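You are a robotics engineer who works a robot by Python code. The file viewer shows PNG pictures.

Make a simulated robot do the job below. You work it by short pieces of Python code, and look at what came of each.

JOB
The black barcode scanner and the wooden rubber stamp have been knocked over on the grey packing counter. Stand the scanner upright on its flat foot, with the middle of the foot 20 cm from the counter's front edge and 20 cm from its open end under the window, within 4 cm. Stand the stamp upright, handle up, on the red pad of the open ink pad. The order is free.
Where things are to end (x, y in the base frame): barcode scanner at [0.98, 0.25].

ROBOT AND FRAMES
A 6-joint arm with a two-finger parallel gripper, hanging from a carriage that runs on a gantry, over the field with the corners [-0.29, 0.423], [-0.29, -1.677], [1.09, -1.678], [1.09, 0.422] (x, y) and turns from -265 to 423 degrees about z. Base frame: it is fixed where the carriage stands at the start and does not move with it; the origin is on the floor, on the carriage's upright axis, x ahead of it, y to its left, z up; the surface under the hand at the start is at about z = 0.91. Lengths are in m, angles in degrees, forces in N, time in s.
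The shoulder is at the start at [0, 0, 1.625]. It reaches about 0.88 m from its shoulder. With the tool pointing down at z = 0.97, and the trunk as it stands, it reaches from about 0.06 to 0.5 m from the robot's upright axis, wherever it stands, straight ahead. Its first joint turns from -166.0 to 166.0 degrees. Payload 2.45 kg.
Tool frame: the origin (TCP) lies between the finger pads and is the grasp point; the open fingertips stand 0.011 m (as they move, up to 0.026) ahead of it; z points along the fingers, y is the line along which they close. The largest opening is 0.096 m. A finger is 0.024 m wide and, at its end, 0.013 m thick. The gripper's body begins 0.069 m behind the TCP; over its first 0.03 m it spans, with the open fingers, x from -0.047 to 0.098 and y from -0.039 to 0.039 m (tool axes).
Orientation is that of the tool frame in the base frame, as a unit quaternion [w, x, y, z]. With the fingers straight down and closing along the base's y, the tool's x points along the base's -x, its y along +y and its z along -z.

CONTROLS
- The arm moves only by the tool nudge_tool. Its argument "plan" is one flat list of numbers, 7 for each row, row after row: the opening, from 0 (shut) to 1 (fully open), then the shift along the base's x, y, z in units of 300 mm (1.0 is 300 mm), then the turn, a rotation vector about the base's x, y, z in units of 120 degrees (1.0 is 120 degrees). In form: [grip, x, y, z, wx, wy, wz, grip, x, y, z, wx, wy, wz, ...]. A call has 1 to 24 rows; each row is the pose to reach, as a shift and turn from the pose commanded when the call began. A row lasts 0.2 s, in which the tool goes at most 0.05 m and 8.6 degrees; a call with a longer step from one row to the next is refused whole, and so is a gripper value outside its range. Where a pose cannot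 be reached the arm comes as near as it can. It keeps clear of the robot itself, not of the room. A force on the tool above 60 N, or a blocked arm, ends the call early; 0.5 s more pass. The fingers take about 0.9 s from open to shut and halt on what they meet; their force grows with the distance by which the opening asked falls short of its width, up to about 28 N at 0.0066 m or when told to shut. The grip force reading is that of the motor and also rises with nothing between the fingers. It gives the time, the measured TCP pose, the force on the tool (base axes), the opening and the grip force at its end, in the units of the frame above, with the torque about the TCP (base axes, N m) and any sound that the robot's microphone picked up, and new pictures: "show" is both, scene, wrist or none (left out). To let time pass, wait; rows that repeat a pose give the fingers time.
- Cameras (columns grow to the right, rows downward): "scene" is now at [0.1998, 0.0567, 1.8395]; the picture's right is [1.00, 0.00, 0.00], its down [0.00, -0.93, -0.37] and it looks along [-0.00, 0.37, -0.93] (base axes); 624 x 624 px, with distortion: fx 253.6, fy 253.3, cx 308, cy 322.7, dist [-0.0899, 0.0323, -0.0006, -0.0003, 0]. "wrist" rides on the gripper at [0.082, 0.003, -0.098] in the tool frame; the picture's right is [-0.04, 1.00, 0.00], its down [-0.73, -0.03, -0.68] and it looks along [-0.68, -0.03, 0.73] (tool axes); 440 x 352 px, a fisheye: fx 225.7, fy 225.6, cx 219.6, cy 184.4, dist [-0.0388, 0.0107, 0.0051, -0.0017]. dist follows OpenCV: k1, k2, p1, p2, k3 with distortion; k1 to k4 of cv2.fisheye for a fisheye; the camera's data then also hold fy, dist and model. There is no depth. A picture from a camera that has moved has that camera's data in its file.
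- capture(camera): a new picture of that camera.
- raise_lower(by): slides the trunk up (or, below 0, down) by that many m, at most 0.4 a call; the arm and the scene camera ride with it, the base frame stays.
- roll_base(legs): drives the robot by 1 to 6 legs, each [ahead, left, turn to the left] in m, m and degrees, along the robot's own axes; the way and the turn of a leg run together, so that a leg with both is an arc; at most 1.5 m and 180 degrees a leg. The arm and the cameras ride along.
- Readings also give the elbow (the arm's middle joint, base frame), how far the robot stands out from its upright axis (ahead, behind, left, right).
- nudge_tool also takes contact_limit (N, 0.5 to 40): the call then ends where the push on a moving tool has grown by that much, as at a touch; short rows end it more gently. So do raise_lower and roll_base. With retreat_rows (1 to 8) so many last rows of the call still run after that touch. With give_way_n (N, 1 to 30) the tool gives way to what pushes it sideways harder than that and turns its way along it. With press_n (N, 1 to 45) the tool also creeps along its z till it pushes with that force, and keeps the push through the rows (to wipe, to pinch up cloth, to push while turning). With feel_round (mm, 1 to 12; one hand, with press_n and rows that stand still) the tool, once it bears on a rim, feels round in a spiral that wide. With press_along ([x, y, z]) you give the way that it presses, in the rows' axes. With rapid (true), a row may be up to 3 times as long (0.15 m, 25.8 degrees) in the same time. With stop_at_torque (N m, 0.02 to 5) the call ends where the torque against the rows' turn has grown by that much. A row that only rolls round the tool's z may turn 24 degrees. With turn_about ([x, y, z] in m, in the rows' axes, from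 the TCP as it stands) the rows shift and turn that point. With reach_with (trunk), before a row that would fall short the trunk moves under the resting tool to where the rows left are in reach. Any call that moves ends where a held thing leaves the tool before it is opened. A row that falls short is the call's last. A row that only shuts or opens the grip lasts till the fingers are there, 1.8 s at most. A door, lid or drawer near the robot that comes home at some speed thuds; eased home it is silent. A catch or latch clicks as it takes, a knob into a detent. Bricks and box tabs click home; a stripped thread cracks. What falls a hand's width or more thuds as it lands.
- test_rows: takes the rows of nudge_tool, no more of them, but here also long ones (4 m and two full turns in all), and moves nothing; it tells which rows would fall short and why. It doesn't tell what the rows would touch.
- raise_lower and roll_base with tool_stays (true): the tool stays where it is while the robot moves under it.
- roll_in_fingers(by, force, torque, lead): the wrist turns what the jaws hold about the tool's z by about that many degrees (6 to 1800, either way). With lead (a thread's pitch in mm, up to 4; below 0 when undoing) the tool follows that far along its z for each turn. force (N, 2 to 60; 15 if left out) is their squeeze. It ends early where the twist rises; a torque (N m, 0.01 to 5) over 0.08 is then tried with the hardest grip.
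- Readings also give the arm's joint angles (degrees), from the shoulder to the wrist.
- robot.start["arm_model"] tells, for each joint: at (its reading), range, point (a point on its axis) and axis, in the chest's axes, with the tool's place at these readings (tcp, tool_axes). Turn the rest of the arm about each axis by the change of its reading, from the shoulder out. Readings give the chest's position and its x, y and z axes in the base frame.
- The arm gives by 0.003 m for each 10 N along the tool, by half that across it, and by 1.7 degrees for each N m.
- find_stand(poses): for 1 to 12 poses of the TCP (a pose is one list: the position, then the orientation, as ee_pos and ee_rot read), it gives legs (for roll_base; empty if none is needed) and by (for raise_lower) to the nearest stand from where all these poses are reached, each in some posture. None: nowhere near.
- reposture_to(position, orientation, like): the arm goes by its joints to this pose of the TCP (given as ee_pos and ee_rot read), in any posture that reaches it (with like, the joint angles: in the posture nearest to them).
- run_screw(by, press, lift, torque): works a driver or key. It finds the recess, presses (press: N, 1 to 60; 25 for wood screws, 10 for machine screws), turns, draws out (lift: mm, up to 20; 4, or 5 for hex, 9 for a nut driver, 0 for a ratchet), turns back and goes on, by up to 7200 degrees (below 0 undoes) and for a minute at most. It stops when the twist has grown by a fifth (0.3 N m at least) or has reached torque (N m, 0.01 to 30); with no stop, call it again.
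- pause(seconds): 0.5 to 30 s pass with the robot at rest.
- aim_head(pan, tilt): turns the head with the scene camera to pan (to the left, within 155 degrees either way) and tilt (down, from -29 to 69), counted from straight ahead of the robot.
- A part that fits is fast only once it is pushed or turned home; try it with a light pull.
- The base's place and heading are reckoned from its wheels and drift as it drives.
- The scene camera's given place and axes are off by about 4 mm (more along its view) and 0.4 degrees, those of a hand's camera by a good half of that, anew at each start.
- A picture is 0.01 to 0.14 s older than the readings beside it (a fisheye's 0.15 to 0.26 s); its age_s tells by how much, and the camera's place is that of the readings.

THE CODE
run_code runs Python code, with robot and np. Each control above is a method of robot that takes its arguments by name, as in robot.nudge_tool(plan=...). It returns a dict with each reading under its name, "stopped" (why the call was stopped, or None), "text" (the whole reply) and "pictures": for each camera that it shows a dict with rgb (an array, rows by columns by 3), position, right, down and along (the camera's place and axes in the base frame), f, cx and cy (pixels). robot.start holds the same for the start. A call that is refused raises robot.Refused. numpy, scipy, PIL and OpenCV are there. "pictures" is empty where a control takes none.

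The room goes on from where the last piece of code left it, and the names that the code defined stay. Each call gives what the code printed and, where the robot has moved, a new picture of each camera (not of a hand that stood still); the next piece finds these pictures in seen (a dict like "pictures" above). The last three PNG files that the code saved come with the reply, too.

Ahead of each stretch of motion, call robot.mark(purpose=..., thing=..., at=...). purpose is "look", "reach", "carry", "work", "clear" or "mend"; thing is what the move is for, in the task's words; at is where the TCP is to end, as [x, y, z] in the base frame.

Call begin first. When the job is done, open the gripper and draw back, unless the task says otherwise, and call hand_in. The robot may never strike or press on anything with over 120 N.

Request:
begin()

```text
The code runs in /workdir/runs/start0.
time: 0.0
ee_pos: [0.3259, 0.131, 1.0001]
ee_rot: [-0.001, 0.0, 1.0, 0.001]
contact_force: [-0.2, -0.1, -0.5]
ft_torque: [-0.01, -0.02, -0.01]
finger_gap: 0.0961
grasp_force: 0.1
joint angles: [-22.0, 2.3, 0.0, 84.9, 0.0, -87.2, 22.0]
elbow: [0.0465, 0.0211, 1.2725]
trunk travel left (down, up): [-0.579, 0.023]
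robot x, y, heading: [0.0023, -0.0015, -0.0]
stands out: [0.376, 0.094, 0.202, 0.094]
chest position: [-0.0006, -0.0004, 1.6257]
chest axes: [[1.0, 0.0, 0.0], [0.0, 1.0, 0.0], [0.0, 0.0, 1.0]]
head pan, tilt: [90.1, 68.5]
at 0 s; pictures: scene, wrist
```

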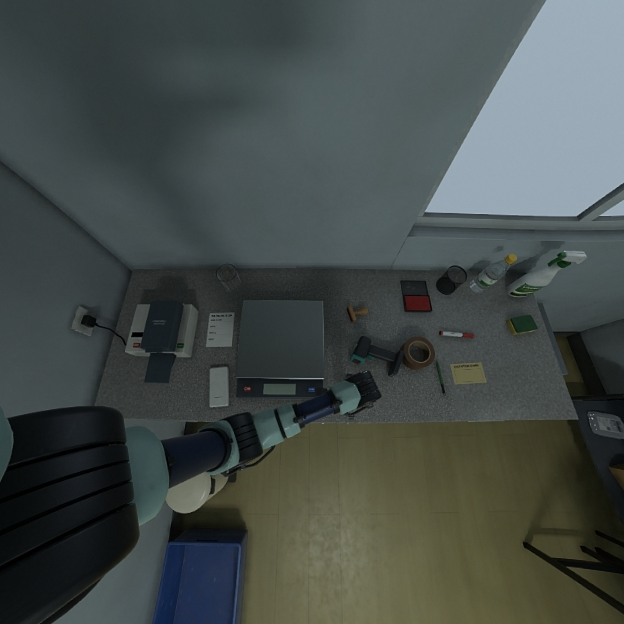

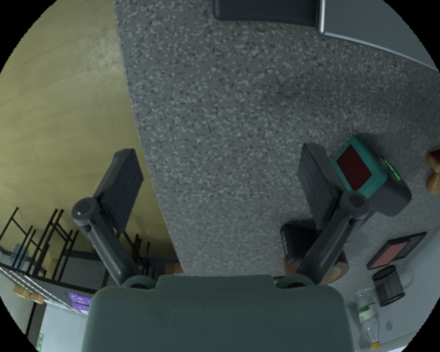

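```python
import cv2, json
from PIL import Image
st = robot.start
for k,v in st.items():
    if k!='pictures': print(k, v)
for c,p in st['pictures'].items():
    print(c, {k:v for k,v in p.items() if k!='rgb'})
def crop(p, x0,y0,x1,y1, s, name, gain=1.0, gamma=1.0):
    im = p['rgb'] if isinstance(p,dict) else p
    im = np.asarray(im)[y0:y1, x0:x1].astype(np.float32)
    im = np.clip((im/255*gain),0,1)**gamma*255
    im = cv2.resize(im, None, fx=s, fy=s, interpolation=cv2.INTER_CUBIC)
    Image.fromarray(np.clip(im,0,255).astype(np.uint8)).save(name)
S0 = st['pictures']['scene']; W0 = st['pictures']['wrist']
crop(S0, 330,270,450,410, 8, 'a.png', 1.5,0.8)
crop(S0, 400,230,624,440, 5, 'b.png', 1.3,0.8)
crop(W0, 240,100,440,352, 4, 'c.png', 1.5,0.8)
```

```text
stopped None
text time: 0.0
ee_pos: [0.3259, 0.131, 1.0001]
ee_rot: [-0.001, 0.0, 1.0, 0.001]
contact_force: [-0.2, -0.1, -0.5]
ft_torque: [-0.01, -0.02, -0.01]
finger_gap: 0.0961
grasp_force: 0.1
joint angles: [-22.0, 2.3, 0.0, 84.9, 0.0, -87.2, 22.0]
elbow: [0.0465, 0.0211, 1.2725]
trunk travel left (down, up): [-0.579, 0.023]
robot x, y, heading: [0.0023, -0.0015, -0.0]
stands out: [0.376, 0.094, 0.202, 0.094]
chest position: [-0.0006, -0.0004, 1.6257]
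chest axes: [[1.0, 0.0, 0.0], [0.0, 1.0, 0.0], [0.0, 0.0, 1.0]]
head pan, tilt: [90.1, 68.5]
time 0.0
ee_pos [0.3259, 0.131, 1.0001]
ee_rot [-0.001, 0.0, 1.0, 0.001]
contact_force [-0.2, -0.1, -0.5]
ft_torque [-0.01, -0.02, -0.01]
finger_gap 0.0961
grasp_force 0.1
joint angles [-22.0, 2.3, 0.0, 84.9, 0.0, -87.2, 22.0]
elbow [0.0465, 0.0211, 1.2725]
trunk travel left (down, up) [-0.579, 0.023]
robot x, y, heading [0.0023, -0.0015, -0.0]
stands out [0.376, 0.094, 0.202, 0.094]
chest position [-0.0006, -0.0004, 1.6257]
chest axes [[1.0, 0.0, 0.0], [0.0, 1.0, 0.0], [0.0, 0.0, 1.0]]
head pan, tilt [90.1, 68.5]
arm_model {'at': [-22.01, 2.29, 0.0, 84.89, 0.0, -87.19, 22.01], 'range': [[-164.0, 164.0], [-66.0, 124.0], [0.0, 0.0], [2.0, 147.0], [-164.0, 164.0], [-115.0, 55.0], [-172.0, 172.0]], 'point': [[0.0, 0.0, 0.1009], [0.0, 0.0, 0.0], [0.0039, 0.0016, -0.1061], [0.0469, 0.019, -0.3522], [0.1353, 0.0547, -0.3934], [0.3268, 0.1321, -0.4036], [0.3268, 0.1321, -0.4736]], 'axis': [[0.0, 0.0, -1.0], [0.3747, -0.9271, 0.0], [0.0, 0.0, 0.0], [0.3747, -0.9271, 0.0], [0.926, 0.3743, -0.0491], [0.3747, -0.9271, 0.0001], [0.0, -0.0001, -1.0]], 'slides': [False, False, False, False, False, False, False], 'tcp': [0.3267, 0.132, -0.6252], 'tool_axes': [[-1.0, 0.0, 0.0], [0.0, 1.0, -0.0001], [0.0, -0.0001, -1.0]]}
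scene {'position': array([0.1998, 0.0567, 1.8395]), 'right': array([1.    , 0.0023, 0.    ]), 'down': array([ 0.0021, -0.9303, -0.3668]), 'along': array([-8.000e-04,  3.668e-01, -9.303e-01]), 'f': 253.6, 'cx': 308.0, 'cy': 322.7, 'fy': 253.3, 'dist': array([-0.0899,  0.0323, -0.0006, -0.0003,  0.    ]), 'model': 'radial', 'age_s': 0.02}
wrist {'position': array([0.2448, 0.1342, 1.0977]), 'right': array([ 4.020e-02,  9.992e-01, -7.000e-04]), 'down': array([ 0.7329, -0.029 ,  0.6797]), 'along': array([ 0.6791, -0.0278, -0.7335]), 'f': 225.7, 'cx': 219.6, 'cy': 184.4, 'fy': 225.6, 'dist': array([-0.0388,  0.0107,  0.0051, -0.0017]), 'model': 'fisheye', 'age_s': 0.153}
at 0 s; pictures: a.png, b.png, c.png
```

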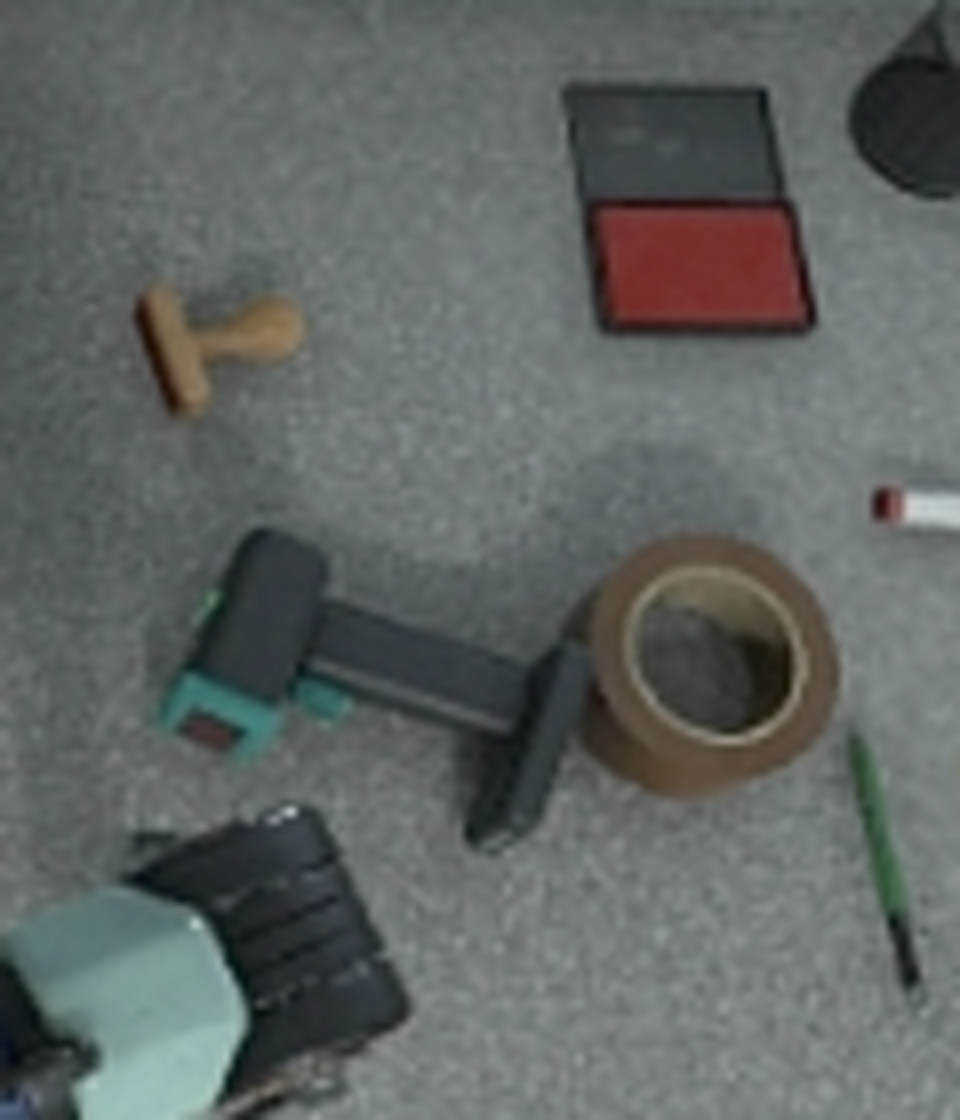

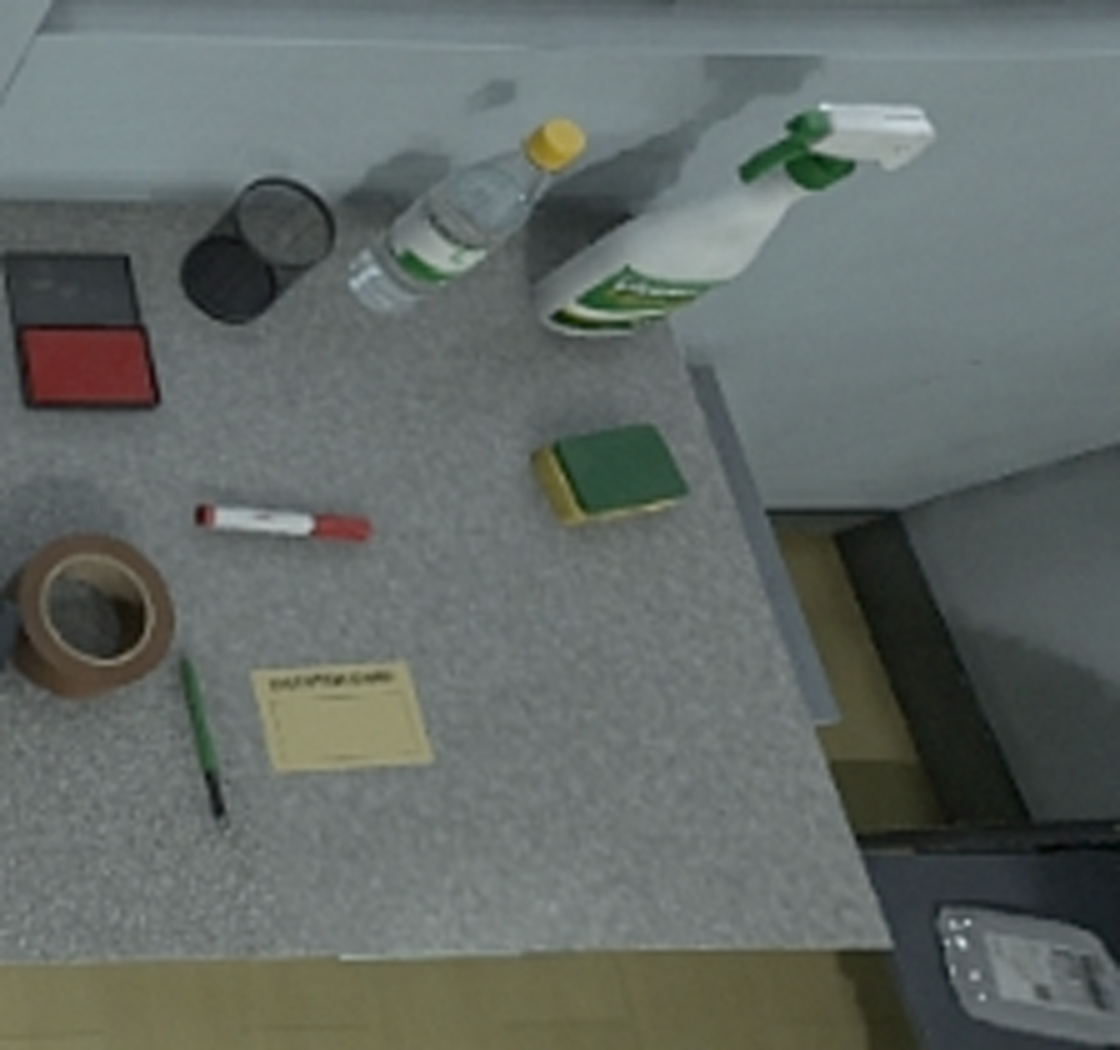

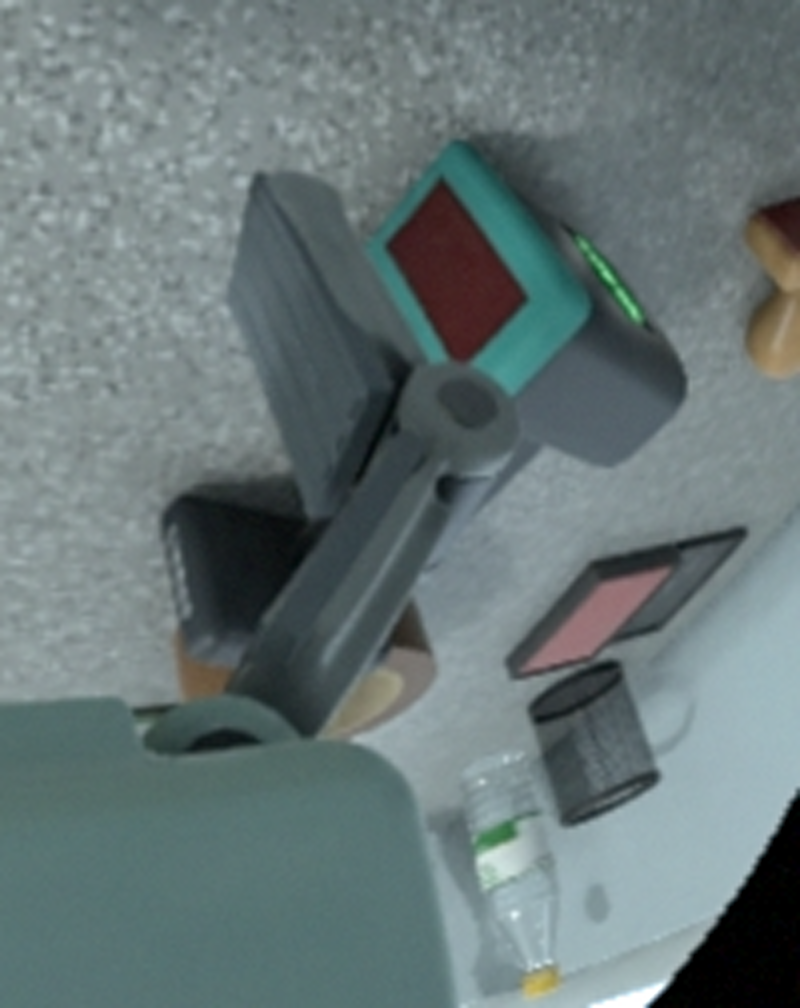

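```python
from scipy.spatial.transform import Rotation as Rot, Slerp
np.set_printoptions(precision=4, suppress=True, linewidth=150)
def Kof(p): return np.array([[p['f'],0,p['cx']],[0,p['fy'],p['cy']],[0,0,1.]])
def Rof(p):
    M=np.stack([p['right'],p['down'],p['along']],1)
    u,s,vt=np.linalg.svd(M); return u@vt
def ray(p,u,v):
    pt=np.array([[[u,v]]],np.float64)
    if p['model']=='fisheye':
        n=cv2.fisheye.undistortPoints(pt,Kof(p),np.array(p['dist'],float))[0,0]
    else:
        n=cv2.undistortPointsIter(pt,Kof(p),np.array(p['dist'],float),None,None,(cv2.TERM_CRITERIA_COUNT|cv2.TERM_CRITERIA_EPS,100,1e-10))[0,0] if hasattr(cv2,'undistortPointsIter') else cv2.undistortPoints(pt,Kof(p),np.array(p['dist'],float))[0,0]
    d=Rof(p)@np.array([n[0],n[1],1.]); return np.array(p['position'],float), d/np.linalg.norm(d)
def onz(p,u,v,z):
    o,d=ray(p,u,v); return o+d*(z-o[2])/d[2]
def proj(p,X):
    X=np.atleast_2d(np.array(X,float)); Xc=(X-np.array(p['position']))@Rof(p)
    if p['model']=='fisheye':
        r=np.hypot(Xc[:,0],Xc[:,1]); th=np.arctan2(r,Xc[:,2]); k=p['dist']
        td=th*(1+k[0]*th**2+k[1]*th**4+k[2]*th**6+k[3]*th**8)
        s=td/np.maximum(r,1e-12)
        return np.stack([p['f']*Xc[:,0]*s+p['cx'],p['fy']*Xc[:,1]*s+p['cy']],1)
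    uv,_=cv2.projectPoints(Xc,np.zeros(3),np.zeros(3),Kof(p),np.array(p['dist'],float)); return uv[:,0]
def tri(*obs):
    A=np.zeros((3,3));b=np.zeros(3);rs=[]
    for p,u,v in obs:
        o,d=ray(p,u,v); M=np.eye(3)-np.outer(d,d); A+=M;b+=M@o; rs.append((o,M))
    X=np.linalg.solve(A,b); return X,[round(float(np.linalg.norm(M@(X-o))),4) for o,M in rs]
def avg(cam,n=6):
    ps=[robot.capture(camera=cam)['pictures'][cam] for _ in range(n)]
    q=dict(ps[-1]); q['rgb']=np.mean([np.asarray(p['rgb'],np.float32) for p in ps],0); return q
def cp(x0,y0,s): return lambda u,v:(x0+(u+.5)/s-.5,y0+(v+.5)/s-.5)
A=cp(330,270,8);B=cp(400,230,5);C=cp(240,100,4)
print('corner',onz(S0,*B(892,946),0.91), onz(S0,*B(0,960),0.91), onz(S0,*B(690,365),0.91),'back',onz(S0,*B(100,200),0.91))
print('pad',[onz(S0,*A(*q),0.92) for q in [(593,208),(785,208),(808,320),(612,320)]])
print('lid',[onz(S0,*A(*q),0.915) for q in [(562,87),(767,87)]])
print('card',[onz(S0,*B(*q),0.91) for q in [(250,670),(405,662),(433,762),(277,770)]])
print('sponge',[onz(S0,*B(*q),0.91) for q in [(532,458),(565,525)]])
print('marker',[onz(S0,*B(*q),0.918) for q in [(197,516),(372,528)]])
print('tape',onz(S0,*A(714,655),0.96),onz(S0,*A(590,655),0.96),onz(S0,*A(840,665),0.96))
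print('cup',onz(S0,*B(228,278),0.91),'bottle',onz(S0,*B(385,280),0.91),'spray',onz(S0,*B(590,305),0.91))
print('scanner')
print('bezel top corner',tri((S0,*A(185,672)),(W0,*C(590,315))))
print('bezel bottom corner',tri((S0,*A(158,722)),(W0,*C(458,140))))
print('knob',tri((S0,*A(272,328)),(W0,*C(782,345))))
print('padcorner',tri((S0,*A(808,320)),(W0,*C(520,672))),tri((S0,*A(593,208)),(W0,*C(674,565))),tri((S0,*A(612,320)),(W0,*C(606,582))))
print('lid',tri((S0,*A(562,87)),(W0,*C(746,530))))
for n,q,z in [('handle a',(325,635),.95),('handle b',(520,695),.95),('foot top a',(578,645),.98),('foot top b',(520,830),.98),('foot bottom',(470,835),.91),('head back',(285,540),.97),('stamp a',(160,285),.935),('stamp b',(198,408),.935),('knob',(272,328),.925)]:
    print(n,onz(S0,*A(*q),z))
r=robot.capture(camera='scene'); print(r['text'])
```

```text
corner [1.1794 0.0495 0.91  ] [0.5194 0.0525 0.91  ] [1.19   0.5181 0.91  ] back [0.6886 0.6751 0.91  ]
pad [array([0.5937, 0.5406, 0.92  ]), array([0.6963, 0.5416, 0.92  ]), array([0.6969, 0.4777, 0.92  ]), array([0.5945, 0.4771, 0.92  ])]
lid [array([0.5895, 0.6156, 0.915 ]), array([0.7024, 0.6173, 0.915 ])]
card [array([0.7384, 0.2567, 0.91  ]), array([0.8647, 0.2614, 0.91  ]), array([0.8687, 0.1847, 0.91  ]), array([0.7449, 0.181 , 0.91  ])]
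sponge [array([1.019 , 0.4313, 0.91  ]), array([1.0303, 0.3726, 0.91  ])]
marker [array([0.7146, 0.3783, 0.918 ]), array([0.8579, 0.3679, 0.918 ])]
tape [0.6016 0.292  0.96  ] [0.544  0.2923 0.96  ] [0.6601 0.2869 0.96  ]
cup [0.7893 0.598  0.91  ] bottle [0.9325 0.5983 0.91  ] spray [1.1169 0.576  0.91  ]
scanner
bezel top corner (array([0.3559, 0.281 , 0.9762]), [0.0001, 0.0001])
bezel bottom corner (array([0.353 , 0.2753, 0.9086]), [0.0014, 0.0014])
knob (array([0.4168, 0.4674, 0.9311]), [0.0013, 0.0013])
padcorner (array([0.6942, 0.4769, 0.9238]), [0.0012, 0.0012]) (array([0.592 , 0.5381, 0.9245]), [0.0002, 0.0002]) (array([0.5908, 0.4755, 0.926 ]), [0.0016, 0.0016])
lid (array([0.5891, 0.6155, 0.9155]), [0.0002, 0.0002])
handle a [0.426 0.305 0.95 ]
handle b [0.513  0.2765 0.95  ]
foot top a [0.5313 0.2916 0.98  ]
foot top b [0.4957 0.2098 0.98  ]
foot bottom [0.496  0.2202 0.91  ]
head back [0.4063 0.344  0.97  ]
stamp a [0.3631 0.4882 0.935 ]
stamp b [0.3777 0.4226 0.935 ]
knob [0.4194 0.4696 0.925 ]
taken
at 0 s; pictures: none, as the robot has not moved
```

```python
from scipy.optimize import least_squares
am=st['arm_model']; JI=[0,1,3,4,5,6]
AT=np.array(am['at'])[JI]; RG=np.array(am['range'])[JI]; PT=np.array(am['point'])[JI]; AX=np.array(am['axis'])[JI]; AX/=np.linalg.norm(AX,axis=1)[:,None]
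T0=np.array(am['tcp']); R0=np.array(am['tool_axes']).T
def rod(a,t):
    K=np.array([[0,-a[2],a[1]],[a[2],0,-a[0]],[-a[1],a[0],0]]); return np.eye(3)+np.sin(t)*K+(1-np.cos(t))*K@K
def fk(q,full=False):
    R=np.eye(3);t=np.zeros(3);pts=[];axs=[]
    for i in range(6):
        pts.append(R@PT[i]+t);axs.append(R@AX[i])
        Ri=rod(AX[i],np.radians(q[i]-AT[i])); ti=PT[i]-Ri@PT[i]
        t=R@ti+t;R=R@Ri
    if full: return R@T0+t,R@R0,np.array(pts),np.array(axs)
    return R@T0+t,R@R0
def Rz(d): return rod([0,0,1],np.radians(d))
def ik(P,R,q0,chest,hd=0,it=40):
    Pc=Rz(-hd)@(np.array(P)-chest);Rc=Rz(-hd)@R;q=np.array(q0,float)
    for _ in range(it):
        p,r,pts,axs=fk(q,True)
        e=np.r_[Pc-p,0.3*cv2.Rodrigues(Rc@r.T)[0].ravel()]
        if np.linalg.norm(e)<1e-4: break
        J=np.r_[np.cross(axs,p-pts).T,0.3*axs.T]
        dq=np.degrees(J.T@np.linalg.solve(J@J.T+1e-5*np.eye(6),e)); m=np.abs(dq).max()
        q+=dq*min(1,15/m)
    return q,np.linalg.norm(e)
def margin(q): return np.minimum(q-RG[:,0],RG[:,1]-q)
def Rq(q): return Rot.from_quat([q[1],q[2],q[3],q[0]]).as_matrix()
def qR(R): x=Rot.from_matrix(R).as_quat(); return [x[3],x[0],x[1],x[2]]
RD=np.diag([-1.,1,-1])
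def tool(yaw,tilt): # tilt>0: fingers point toward yaw direction, camera below ; tilt<0: fingers point opposite, camera on top
    return Rz(yaw)@rod([0,1,0],np.radians(-tilt))@RD
def track(poses,q0,chest,hd=0,n=6):
    q=np.array(q0,float);out=[]
    for (Pa,Ra),(Pb,Rb) in zip(poses[:-1],poses[1:]):
        sl=Slerp([0,1],Rot.from_matrix([Ra,Rb]))
        for s in np.linspace(0,1,n+1)[1:]:
            q,e=ik(np.array(Pa)*(1-s)+np.array(Pb)*s,sl(s).as_matrix(),q,chest,hd); out.append(np.r_[q,e])
    return np.array(out)
print(tool(12,-45), tool(0,45), tool(-23,12), tool(-90,-78),sep='\n')
seq=[([.45,.475,1.0],tool(12,-45)),([.425,.47,.937],tool(12,-45)),([.5,.48,1.03],tool(8,-10)),([.635,.508,1.03],tool(0,45)),([.635,.508,.995],tool(0,45)),([.57,.48,1.08],tool(0,40)),([.45,.3,1.05],tool(-23,12)),([.47,.29,.945],tool(-23,12)),([.46,.29,1.08],tool(-23,12))]
for bx,by in [(.25,.3),(.3,.3),(.3,.2),(.35,.2),(.4,.15),(.45,.15),(.5,.1),(.6,.1),(.7,.1)]:
  for z in [1.625,1.55,1.45]:
    ch=np.array([bx,by,z]); o=track([seq[0]]+seq,AT,ch)
    print(bx,by,z,'err',round(o[:,6].max(),4),'marg',np.min([margin(q[:6]) for q in o],0).round(0),'travel',np.abs(np.diff(o[:,:6],axis=0)).sum(0).round(0))
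```

```text
[[-0.6917 -0.2079 -0.6917]
 [-0.147   0.9781 -0.147 ]
 [ 0.7071  0.     -0.7071]]
[[-0.7071  0.      0.7071]
 [ 0.      1.      0.    ]
 [-0.7071  0.     -0.7071]]
[[-0.9004  0.3907  0.1914]
 [ 0.3822  0.9205 -0.0812]
 [-0.2079  0.     -0.9781]]
[[-0.      1.     -0.    ]
 [ 0.2079  0.      0.9781]
 [ 0.9781  0.     -0.2079]]
0.25 0.3 1.625 err 0.0001 marg [119.  36.  21. 122.   3. 107.] travel [ 58.  79. 213.  92. 162.  92.]
0.25 0.3 1.55 err 0.0001 marg [119.  36.   8. 130. -14. 119.] travel [ 58.  49. 160.  80. 155.  63.]
0.25 0.3 1.45 err 0.0001 marg [119.  40.  -6. 134. -32. 130.] travel [ 58.  48. 131.  80. 171.  46.]
0.3 0.3 1.625 err 0.0001 marg [109.  28.  17. 120.   0. 101.] travel [ 72.  75. 191. 100. 136.  97.]
0.3 0.3 1.55 err 0.0001 marg [109.  27.   3. 126. -15. 112.] travel [ 72.  54. 157.  90. 139.  72.]
0.3 0.3 1.45 err 0.0001 marg [109.  30. -13. 131. -32. 124.] travel [ 72.  51. 134.  92. 159.  57.]
0.3 0.2 1.625 err 0.0099 marg [  98.   51. -103.    2.   10.  -61.] travel [ 48. 126. 239. 203. 158. 261.]
0.3 0.2 1.55 err 0.0001 marg [ 98.  36.   7. 123.  -7. 103.] travel [ 48.  53. 172. 100. 140.  62.]
0.3 0.2 1.45 err 0.0001 marg [ 98.  38.  -8. 126. -23. 109.] travel [ 48.  55. 138. 105. 158.  55.]
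0.35 0.2 1.625 err 0.0001 marg [ 89.  30.  18. 117.   8.  84.] travel [ 48.  83. 215. 112. 135.  90.]
0.35 0.2 1.55 err 0.0001 marg [ 89.  30.   4. 121.  -6.  88.] travel [ 48.  52. 167. 106. 133.  68.]
0.35 0.2 1.45 err 0.0001 marg [ 89.  31. -12. 123. -22.  93.] travel [ 48.  57. 139. 115. 155.  68.]
0.4 0.15 1.625 err 0.0001 marg [ 77.  36.  11. 116.  14.  62.] travel [ 38.  93. 250. 122. 146. 114.]
0.4 0.15 1.55 err 0.0001 marg [ 77.  36.   7. 119.  -0.  65.] travel [ 38.  49. 170. 114. 131.  82.]
0.4 0.15 1.45 err 0.0001 marg [ 77.  36.  -8. 119. -23.  71.] travel [ 38.  57. 137. 127. 152.  82.]
0.45 0.15 1.625 err 0.0001 marg [ 60.  36.  21. 117.  12.  46.] travel [ 47.  74. 215. 124. 127. 112.]
0.45 0.15 1.55 err 0.0001 marg [ 60.  36.   8. 119.  -3.  48.] travel [ 47.  46. 165. 120. 127.  89.]
0.45 0.15 1.45 err 0.0001 marg [ 60.  36.  -7. 117. -27.  53.] travel [ 47.  57. 134. 137. 149.  95.]
0.5 0.1 1.625 err 0.0134 marg [ 51.  47.  12. 118.   7.  37.] travel [ 43.  85. 247. 131. 134. 126.]
0.5 0.1 1.55 err 0.0001 marg [ 51.  46.  15. 119.  -8.  40.] travel [ 43.  48. 172. 124. 124.  94.]
0.5 0.1 1.45 err 0.0001 marg [ 51.  47.   2. 116. -31.  44.] travel [ 43.  53. 132. 140. 140.  98.]
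0.6 0.1 1.625 err 0.0094 marg [ 33.  45. -89. 104.  31. -43.] travel [ 45. 143. 257. 173. 171. 234.]
0.6 0.1 1.55 err 0.0001 marg [ 33.  54.  23. 119. -12.  20.] travel [ 45.  46. 167. 129. 119. 100.]
0.6 0.1 1.45 err 0.0001 marg [ 33.  55.  11. 115. -33.  22.] travel [ 45.  51. 125. 146. 131. 109.]
0.7 0.1 1.625 err 0.0172 marg [ 20.  43. -77. 110.  20.  -3.] travel [ 42. 133. 278. 134. 134. 131.]
0.7 0.1 1.55 err 0.0001 marg [ 20.  66.  35. 117. -12.   7.] travel [ 42.  47. 172. 129. 126. 104.]
0.7 0.1 1.45 err 0.0001 marg [ 20.  67.  24. 117. -31.   8.] travel [ 42.  48. 120. 140. 125. 110.]
at 0 s; pictures: none, as the robot has not moved
```

```python
S0a=avg('scene',8); W0a=avg('wrist',8)
crop(S0a, 338,296,378,330, 24, 'a.png', 1.5,0.8)
crop(S0a, 344,328,416,384, 14, 'b.png', 2.0,0.8)
crop(W0a, 400,130,440,210, 12, 'c.png', 1.5,0.8)
```

```text
at 0 s; pictures: a.png, b.png, c.png
```

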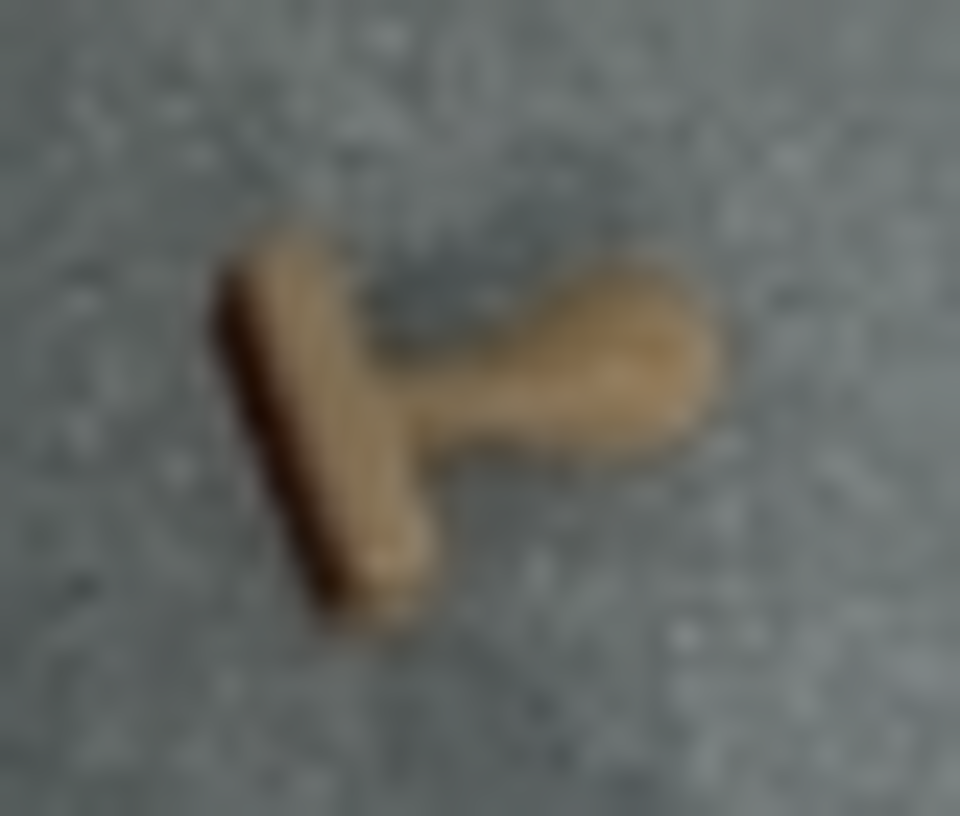

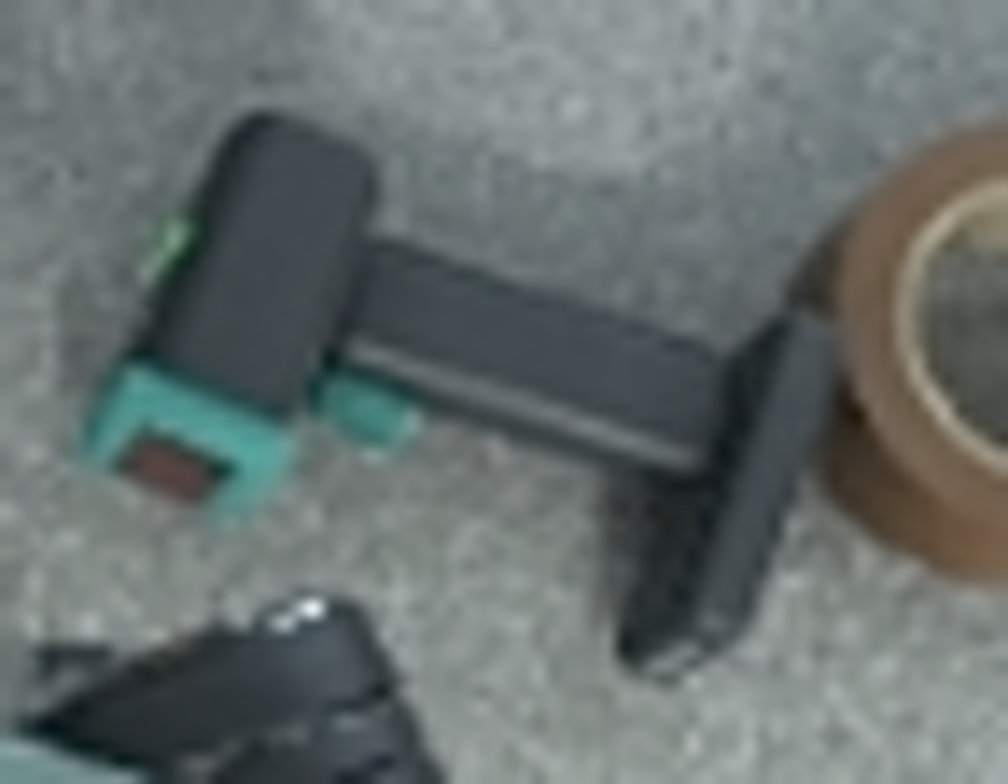

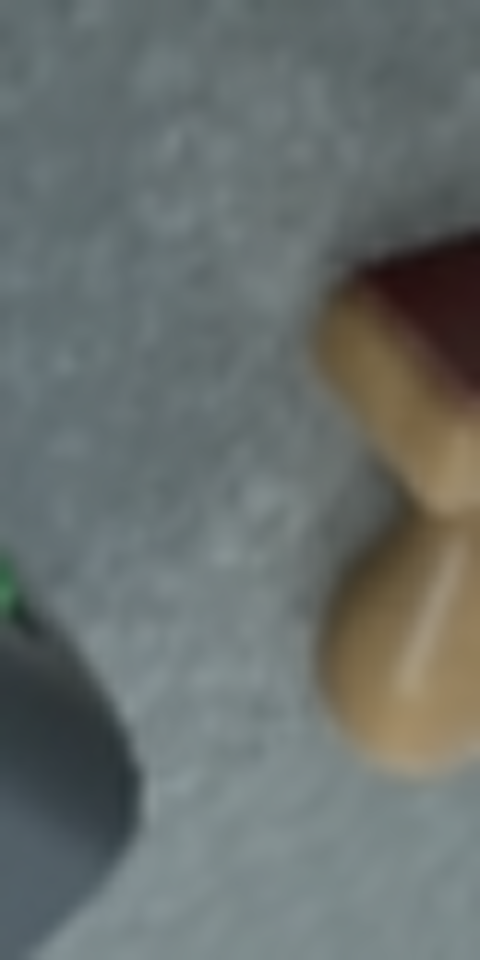

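```python
seq=[([.48,.483,1.0],tool(12,-45)),([.425,.47,.937],tool(12,-45)),([.46,.47,1.01],tool(20,-35)),([.644,.50,1.03],tool(90,45)),([.644,.50,.995],tool(90,45)),([.63,.44,1.07],tool(85,40)),([.45,.3,1.05],tool(-23,12)),([.47,.29,.945],tool(-23,12)),([.46,.29,1.08],tool(-23,12))]
for bx,by in [(.3,.3),(.35,.25),(.35,.2),(.4,.2),(.4,.25),(.45,.2),(.5,.2),(.45,.15),(.55,.15)]:
  for z in [1.625,1.59]:
    ch=np.array([bx,by,z]); o=track([seq[0]]+seq,AT,ch)
    print(bx,by,z,'err',round(o[:,6].max(),4),'marg',np.min([margin(q[:6]) for q in o],0).round(0),'travel',np.abs(np.diff(o[:,:6],axis=0)).sum(0).round(0))
ch=np.array([.35,.2,1.625]); o=track([seq[0]]+seq,AT,ch); print(o[5::6].round(0))
qe=o[-1,:6]
for ch in [(.7,.0,1.625),(.8,-.1,1.625),(.7,0,1.5),(.6,0,1.45),(.5,.1,1.4),(.35,.2,1.35),(.8,-.2,1.5)]:
  for pd in [0,30,60,90,120]:
    q,e=ik([.98,.25,.985],tool(pd-180,-78),[0,0,60,-90,-70,90],np.array(ch))
    q2,e2=ik([.98,.25,.985],tool(pd-180,-78),[0,0,60,90,-70,90],np.array(ch))
    print(ch,pd,q.round(0),round(e,3),margin(q).min().round(0),'|',q2.round(0),round(e2,3),margin(q2).min().round(0))
```

```text
0.3 0.3 1.625 err 0.0001 marg [127.  28.  17. 117.   0.  75.] travel [ 62.  87. 194. 103. 148. 257.]
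0.3 0.3 1.59 err 0.0001 marg [127.  27.  11. 118.  -6.  80.] travel [ 62.  78. 175.  99. 146. 247.]
0.35 0.25 1.625 err 0.0001 marg [114.  23.  16. 117.   3.  83.] travel [101.  83. 185. 110. 166. 297.]
0.35 0.25 1.59 err 0.0001 marg [114.  23.   9. 119.  -3.  88.] travel [101.  75. 167. 105. 165. 287.]
0.35 0.2 1.625 err 0.0001 marg [100.  30.  18. 117.   6.  85.] travel [ 96.  79. 199. 114. 179. 304.]
0.35 0.2 1.59 err 0.0001 marg [100.  30.  11. 120.  -0.  86.] travel [ 96.  67. 172. 106. 173. 290.]
0.4 0.2 1.625 err 0.0001 marg [ 78.  27.  17. 118.   7.  63.] travel [120.  72. 181. 122. 187. 323.]
0.4 0.2 1.59 err 0.0001 marg [ 78.  27.  10. 121.   1.  64.] travel [120.  63. 162. 115. 186. 311.]
0.4 0.25 1.625 err 0.0001 marg [ 80.  18.  14. 117.   5.  64.] travel [149.  78. 173. 122. 184. 341.]
0.4 0.25 1.59 err 0.0001 marg [ 80.  17.   7. 119.  -2.  65.] travel [149.  71. 159. 116. 184. 332.]
0.45 0.2 1.625 err 0.0001 marg [ 54.  26.  17. 119.  10.  40.] travel [137.  69. 170. 138. 199. 344.]
0.45 0.2 1.59 err 0.0001 marg [ 54.  25.  10. 122.   4.  41.] travel [137.  61. 155. 129. 199. 332.]
0.5 0.2 1.625 err 0.0001 marg [ 36.  25.  19. 120.  11.  22.] travel [140.  68. 163. 152. 207. 355.]
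0.5 0.2 1.59 err 0.0001 marg [ 36.  24.  12. 124.   4.  22.] travel [140.  61. 149. 142. 209. 344.]
0.45 0.15 1.625 err 0.0001 marg [ 60.  35.  21. 121.  12.  46.] travel [108.  69. 185. 132. 200. 327.]
0.45 0.15 1.59 err 0.0001 marg [ 60.  34.  14. 125.   5.  47.] travel [108.  57. 160. 123. 197. 311.]
0.55 0.15 1.625 err 0.0001 marg [ 34.  34.  25. 120.   5.  20.] travel [101.  71. 171. 145. 210. 324.]
0.55 0.15 1.59 err 0.0001 marg [ 34.  33.  19. 121.  -2.  20.] travel [101.  63. 152. 134. 209. 311.]
[[ -48.   20.   48.   26. -105.   34.    0.]
 [ -53.   21.   32.   28.  -90.   31.    0.]
 [ -54.   10.   70.   20. -109.   35.    0.]
 [ -26.   -1.   82.   44.  -65.  -78.    0.]
 [ -26.    1.   72.   47.  -60.  -83.    0.]
 [ -20.   -9.  100.   37.  -75.  -69.    0.]
 [ -64.  -35.  123.  -12.  -88.   87.    0.]
 [ -54.  -29.  100.  -13.  -68.   82.    0.]
 [ -58.  -36.  129.  -12.  -91.   80.    0.]]
(0.7, 0.0, 1.625) 0 [ -76.   29.  -11. -100.  -74.  -17.] 0.0 -13.0 | [-76.   6.  37. 268. -72. -44.] 0.0 -104.0
(0.7, 0.0, 1.625) 30 [ -57.  -10.   55. -136.  -40.  -30.] 0.0 28.0 | [-57. -10.  55. 224. -40. -30.] 0.0 -60.0
(0.7, 0.0, 1.625) 60 [-20.  -7.  53. 121. -47.  39.] 0.0 43.0 | [-20.  -7.  53. 121. -47.  39.] 0.0 43.0
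(0.7, 0.0, 1.625) 90 [ -7.  13.  26.  87. -76.  40.] 0.0 24.0 | [ -7.  13.  26.  87. -76.  40.] 0.0 24.0
(0.7, 0.0, 1.625) 120 [ -9.  30.   8.  64. -92.  35.] 0.052 6.0 | [ -9.  33.   0.  64. -91.  31.] 0.051 -2.0
(0.8, -0.1, 1.625) 0 [-96.  19.  25. -77. -85. -44.] 0.027 23.0 | [-96.  21.  20. 283. -85. -42.] 0.028 -119.0
(0.8, -0.1, 1.625) 30 [ -92.    3.   42. -102.  -62.  -44.] 0.0 40.0 | [-92.   3.  42. 258. -62. -44.] 0.0 -94.0
(0.8, -0.1, 1.625) 60 [-66.  -8.  54. 191. -33.  -8.] 0.0 -27.0 | [-66.  -8.  54. 191. -33.  -8.] 0.0 -27.0
(0.8, -0.1, 1.625) 90 [-36.  -0.  46. 108. -56.  44.] 0.0 44.0 | [-36.  -0.  46. 108. -56.  44.] 0.0 44.0
(0.8, -0.1, 1.625) 120 [-29.  16.  27.  81. -81.  44.] 0.016 25.0 | [-29.  26.   7.  83. -80.  34.] 0.019 5.0
(0.7, 0, 1.5) 0 [-76. -10.  85. -82. -73. -78.] 0.0 42.0 | [-76. -10.  85.  98.  73. 102.] 0.0 -18.0
(0.7, 0, 1.5) 30 [ -57.  -24.   95. -100.  -27.  -73.] 0.0 42.0 | [-57. -24.  95. 260. -27. -73.] 0.0 -96.0
(0.7, 0, 1.5) 60 [-20. -22.  94.  93. -39.  77.] 0.0 44.0 | [-20. -22.  94.  93. -39.  77.] 0.0 44.0
(0.7, 0, 1.5) 90 [ -7.  -6.  81.  80. -81.  77.] 0.0 34.0 | [ -7.  -6.  81.  80. -81.  77.] 0.0 34.0
(0.7, 0, 1.5) 120 [  -9.   13.   58.   71. -105.   66.] 0.0 10.0 | [  -9.   13.   58.   71. -105.   66.] 0.0 10.0
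(0.6, 0, 1.45) 0 [-57.  -6.  91. -79. -57. -92.] 0.0 56.0 | [-57.  -6.  91. 101.  57.  88.] 0.0 -2.0
(0.6, 0, 1.45) 30 [ -36.   63.  -74. -174.  -89.    1.] 0.0 -76.0 | [-36. -16. 100. -46.  -9. 227.] 0.0 -55.0
(0.6, 0, 1.45) 60 [-13.  -9.  94.  78. -47.  94.] 0.0 53.0 | [-13.  -9.  94.  78. -47.  94.] 0.0 53.0
(0.6, 0, 1.45) 90 [ -5.   8.  75.  79. -84.  84.] 0.0 31.0 | [ -5.   8.  75.  79. -84.  84.] 0.0 31.0
(0.6, 0, 1.45) 120 [  -7.   32.   38.   70. -106.   65.] 0.0 9.0 | [  -7.   32.   38.   70. -106.   65.] 0.0 9.0
(0.5, 0.1, 1.4) 0 [ -30.   -6.  101.  -61.  -34. -117.] 0.0 46.0 | [-30.  -6. 101. -61. -34. 243.] 0.0 -71.0
(0.5, 0.1, 1.4) 30 [  -8.   73.  -77. -202.  -81.   -1.] 0.0 -79.0 | [ -8.  -8. 102.  53. -27. 126.] 0.0 45.0
(0.5, 0.1, 1.4) 60 [  6.   5.  88.  76. -67.  99.] 0.0 48.0 | [  6.   5.  88.  76. -67.  99.] 0.0 48.0
(0.5, 0.1, 1.4) 90 [  8.  26.  59.  77. -97.  83.] 0.0 18.0 | [  8.  26.  59.  77. -97.  83.] 0.0 18.0
(0.5, 0.1, 1.4) 120 [   4.   57.    1.   58. -112.   48.] 0.039 -1.0 | [   4.   50.   18.   62. -116.   57.] 0.042 -1.0
(0.35, 0.2, 1.35) 0 [  -7.   12.   88.  -17.  -23. -163.] 0.0 9.0 | [ -7.  12.  88. -17. -23. 197.] 0.0 -25.0
(0.35, 0.2, 1.35) 30 [   8.   80.  -56. -224.  -60.   17.] 0.0 -60.0 | [  8.  17.  81.  62. -43. 117.] 0.0 55.0
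(0.35, 0.2, 1.35) 60 [ 15.  36.  50.  79. -74.  90.] 0.0 41.0 | [ 15.  36.  50.  79. -74.  90.] 0.0 41.0
(0.35, 0.2, 1.35) 90 [  15.   52.   27.   71. -102.   74.] 0.063 13.0 | [  15.   53.   22.   73. -102.   72.] 0.067 13.0
(0.35, 0.2, 1.35) 120 [  11.   66.    7.   38. -119.   45.] 0.188 -4.0 | [  12.   61.   13.   57. -119.   58.] 0.142 -4.0
(0.8, -0.2, 1.5) 0 [-95.  48.  -8. -79. -84. -40.] 0.0 -10.0 | [-95.  28.  34. 283. -88. -62.] 0.0 -119.0
(0.8, -0.2, 1.5) 30 [ -91.   57.  -45. -116.  -73.  -11.] 0.0 -47.0 | [-91.   4.  70. 275. -59. -79.] 0.0 -111.0
(0.8, -0.2, 1.5) 60 [ -75.   -8.   83. -100.  -15.  283.] 0.0 -111.0 | [-75.  -8.  83. 260. -15. -77.] 0.0 -96.0
(0.8, -0.2, 1.5) 90 [-52.  -4.  79.  90. -37.  81.] 0.0 62.0 | [-52.  -4.  79.  90. -37.  81.] 0.0 62.0
(0.8, -0.2, 1.5) 120 [-42.  13.  59.  82. -75.  74.] 0.0 40.0 | [-42.  13.  59.  82. -75.  74.] 0.0 40.0
at 0 s; pictures: none, as the robot has not moved
```

```python
from scipy.interpolate import CubicSpline, PchipInterpolator
print('scale corner',tri((S0,324,378),(W0,321,33)))
last=st
def cur(r=None):
    r=r or last; return np.array(r['ee_pos'],float),Rq(r['ee_rot'])
def bez(pts,s):
    p=[np.array(x,float) for x in pts]
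    while len(p)>1: p=[a*(1-s)+b*s for a,b in zip(p[:-1],p[1:])]
    return p[0]
def sm(s,a=0,b=1):
    t=np.clip((s-a)/(b-a),0,1); return t*t*(3-2*t)
def lin(s,a=0,b=1): return float(np.clip((s-a)/(b-a),0,1))
def slerp(Ra,Rb,s): return Rot.from_rotvec(Rot.from_matrix(Rb@Ra.T).as_rotvec()*s).as_matrix()@Ra
def sample(f,vp=0.035,vr=7.5,ease=2,nmin=2):
    ss=np.linspace(0,1,201); ps=[f(s) for s in ss]
    d=[max(np.linalg.norm(b[0]-a[0])/vp, np.degrees(Rot.from_matrix(b[1]@a[1].T).magnitude())/vr)+1e-9 for a,b in zip(ps[:-1],ps[1:])]
    c=np.r_[0,np.cumsum(d)]
    n=nmin
    while True:
        w=np.array([min(1,(i+1)/(ease+1),(n-i)/(ease+1)) for i in range(n)])
        if w.sum()>=c[-1]: break
        n+=1
    return [f(s) for s in np.interp(np.cumsum(w)/w.sum()*c[-1],c,ss)]
def rows(path,P0,R0_):
    out=[]
    for P,R,g in path:
        out+= [float(g)]+list((P-P0)/0.3)+list(np.degrees(Rot.from_matrix(R@R0_.T).as_rotvec())/120)
    return [float(x) for x in out]
def qnow(): return np.array(last['joint angles'])[JI]
def sim(path,q=None,ch=None):
    q=qnow() if q is None else q; ch=np.array(last['chest position']) if ch is None else np.array(ch); o=[]
    for P,R,g in path:
        q,e=ik(P,R,q,ch); o.append(np.r_[P,q.round(0),round(e,3),margin(q).min().round(0)])
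    return np.array(o)
P0,Rc=cur()
path=sample(lambda s:(bez([P0,P0+[-0.02,0.02,0.05],[.16,.275,1.045]],s),slerp(Rc,tool(12,-38),s),1-0.35*s))
print(sim(path)); print(robot.test_rows(plan=rows(path,P0,Rc))['text'])
```

```text
scale corner (array([0.2524, 0.1993, 0.9525]), [0.0028, 0.0028])
[[   0.3233    0.1335    1.0055  -22.        3.       85.        1.      -90.       21.        0.       25.    ]
 [   0.3158    0.1405    1.0152  -23.        5.       84.        2.      -95.       21.        0.       20.    ]
 [   0.2987    0.1558    1.0273  -25.        7.       83.        4.     -102.       22.        0.       13.    ]
 [   0.2765    0.1752    1.0357  -28.        9.       81.        6.     -108.       24.        0.        7.    ]
 [   0.2535    0.1951    1.0408  -32.       10.       80.        9.     -111.       26.        0.        4.    ]
 [   0.2303    0.2151    1.0437  -35.       11.       77.       12.     -113.       29.        0.        2.    ]
 [   0.2069    0.2351    1.0451  -39.       12.       75.       16.     -114.       32.        0.        1.    ]
 [   0.1835    0.255     1.0455  -42.       13.       72.       19.     -115.       35.        0.        0.    ]
 [   0.1678    0.2684    1.0452  -45.       14.       69.       21.     -115.       37.        0.        0.    ]
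 [   0.16      0.275     1.045   -46.       15.       68.       22.     -114.       37.        0.        1.    ]]
every row is in reach
at 0 s; pictures: scene, wrist
```

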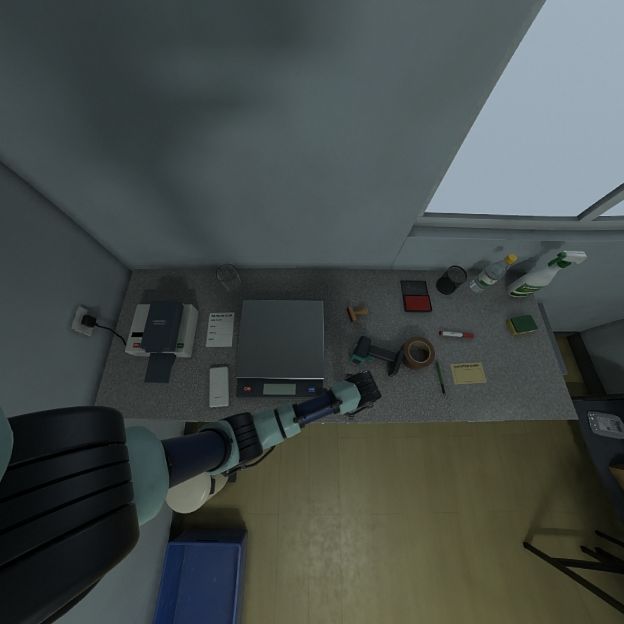

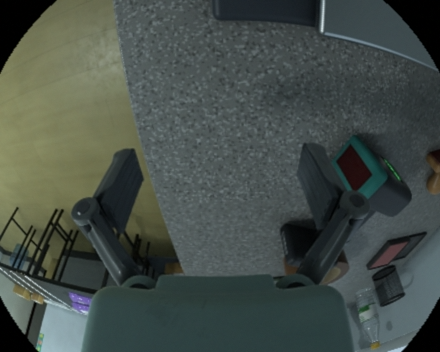

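```python
def go(path,P0,R0_,**kw):
    global last,CMD
    last=robot.nudge_tool(plan=rows(path,P0,R0_),**kw)
    CMD=(path[-1][0],path[-1][1]) if not last['stopped'] else cur()
    print(last['text']); return last
path=sample(lambda s:(bez([P0,P0+[-0.03,0.03,0.04],[.135,.28,1.03]],s),slerp(Rc,tool(12,-33),s),1-0.35*s),vp=0.042)
print(sim(path)[:,-1].min())
robot.mark(purpose='reach',thing='wooden rubber stamp',at=[0.42,0.47,0.935])
go(path,P0,Rc)
W1=avg('wrist',5); S1=avg('scene',5)
crop(W1,0,0,440,352,3,'a.png',1.4,0.8)
last=robot.roll_base(legs=[[0.35,0.2,0]]); print(last['text']); CMD=cur()
W2=avg('wrist',6); S2=avg('scene',6)
crop(W2,0,0,440,352,3,'b.png',1.4,0.8)
```

```text
5.0
time: 2.3
ee_pos: [0.1341, 0.2809, 1.0306]
ee_rot: [-0.281, -0.101, 0.954, -0.033]
contact_force: [0.2, -0.2, 0.0]
ft_torque: [0.03, -0.02, 0.0]
finger_gap: 0.0626
grasp_force: 0.0
joint angles: [-50.6, 10.1, 0.0, 74.2, 20.8, -110.0, 41.2]
elbow: [0.0618, 0.0779, 1.2806]
joints allow a turn about the tool's z of: [130.0, -210.0]
trunk travel left (down, up): [-0.579, 0.023]
robot x, y, heading: [0.0023, -0.0015, -0.0]
stands out: [0.316, 0.097, 0.363, 0.097]
chest position: [-0.0006, -0.0004, 1.6257]
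chest axes: [[1.0, 0.0, 0.0], [0.0, 1.0, 0.0], [0.0, 0.0, 1.0]]
head pan, tilt: [90.1, 68.5]
time: 4.8
ee_pos: [0.481, 0.4818, 1.0302]
ee_rot: [-0.281, -0.1, 0.954, -0.032]
contact_force: [-0.1, -0.1, 0.7]
ft_torque: [-0.02, 0.02, -0.03]
finger_gap: 0.062
grasp_force: 0.1
joint angles: [-50.6, 10.2, 0.0, 74.0, 20.9, -109.9, 41.2]
elbow: [0.4072, 0.2757, 1.2837]
trunk travel left (down, up): [-0.579, 0.023]
robot x, y, heading: [0.3467, 0.1988, 0.3]
stands out: [0.316, 0.097, 0.363, 0.097]
chest position: [0.3479, 0.2002, 1.6251]
chest axes: [[1.0, 0.0014, 0.0], [-0.0014, 1.0, -0.0001], [0.0, 0.0001, 1.0]]
head pan, tilt: [90.1, 68.5]
at 5 s; pictures: scene, wrist, a.png, b.png
```

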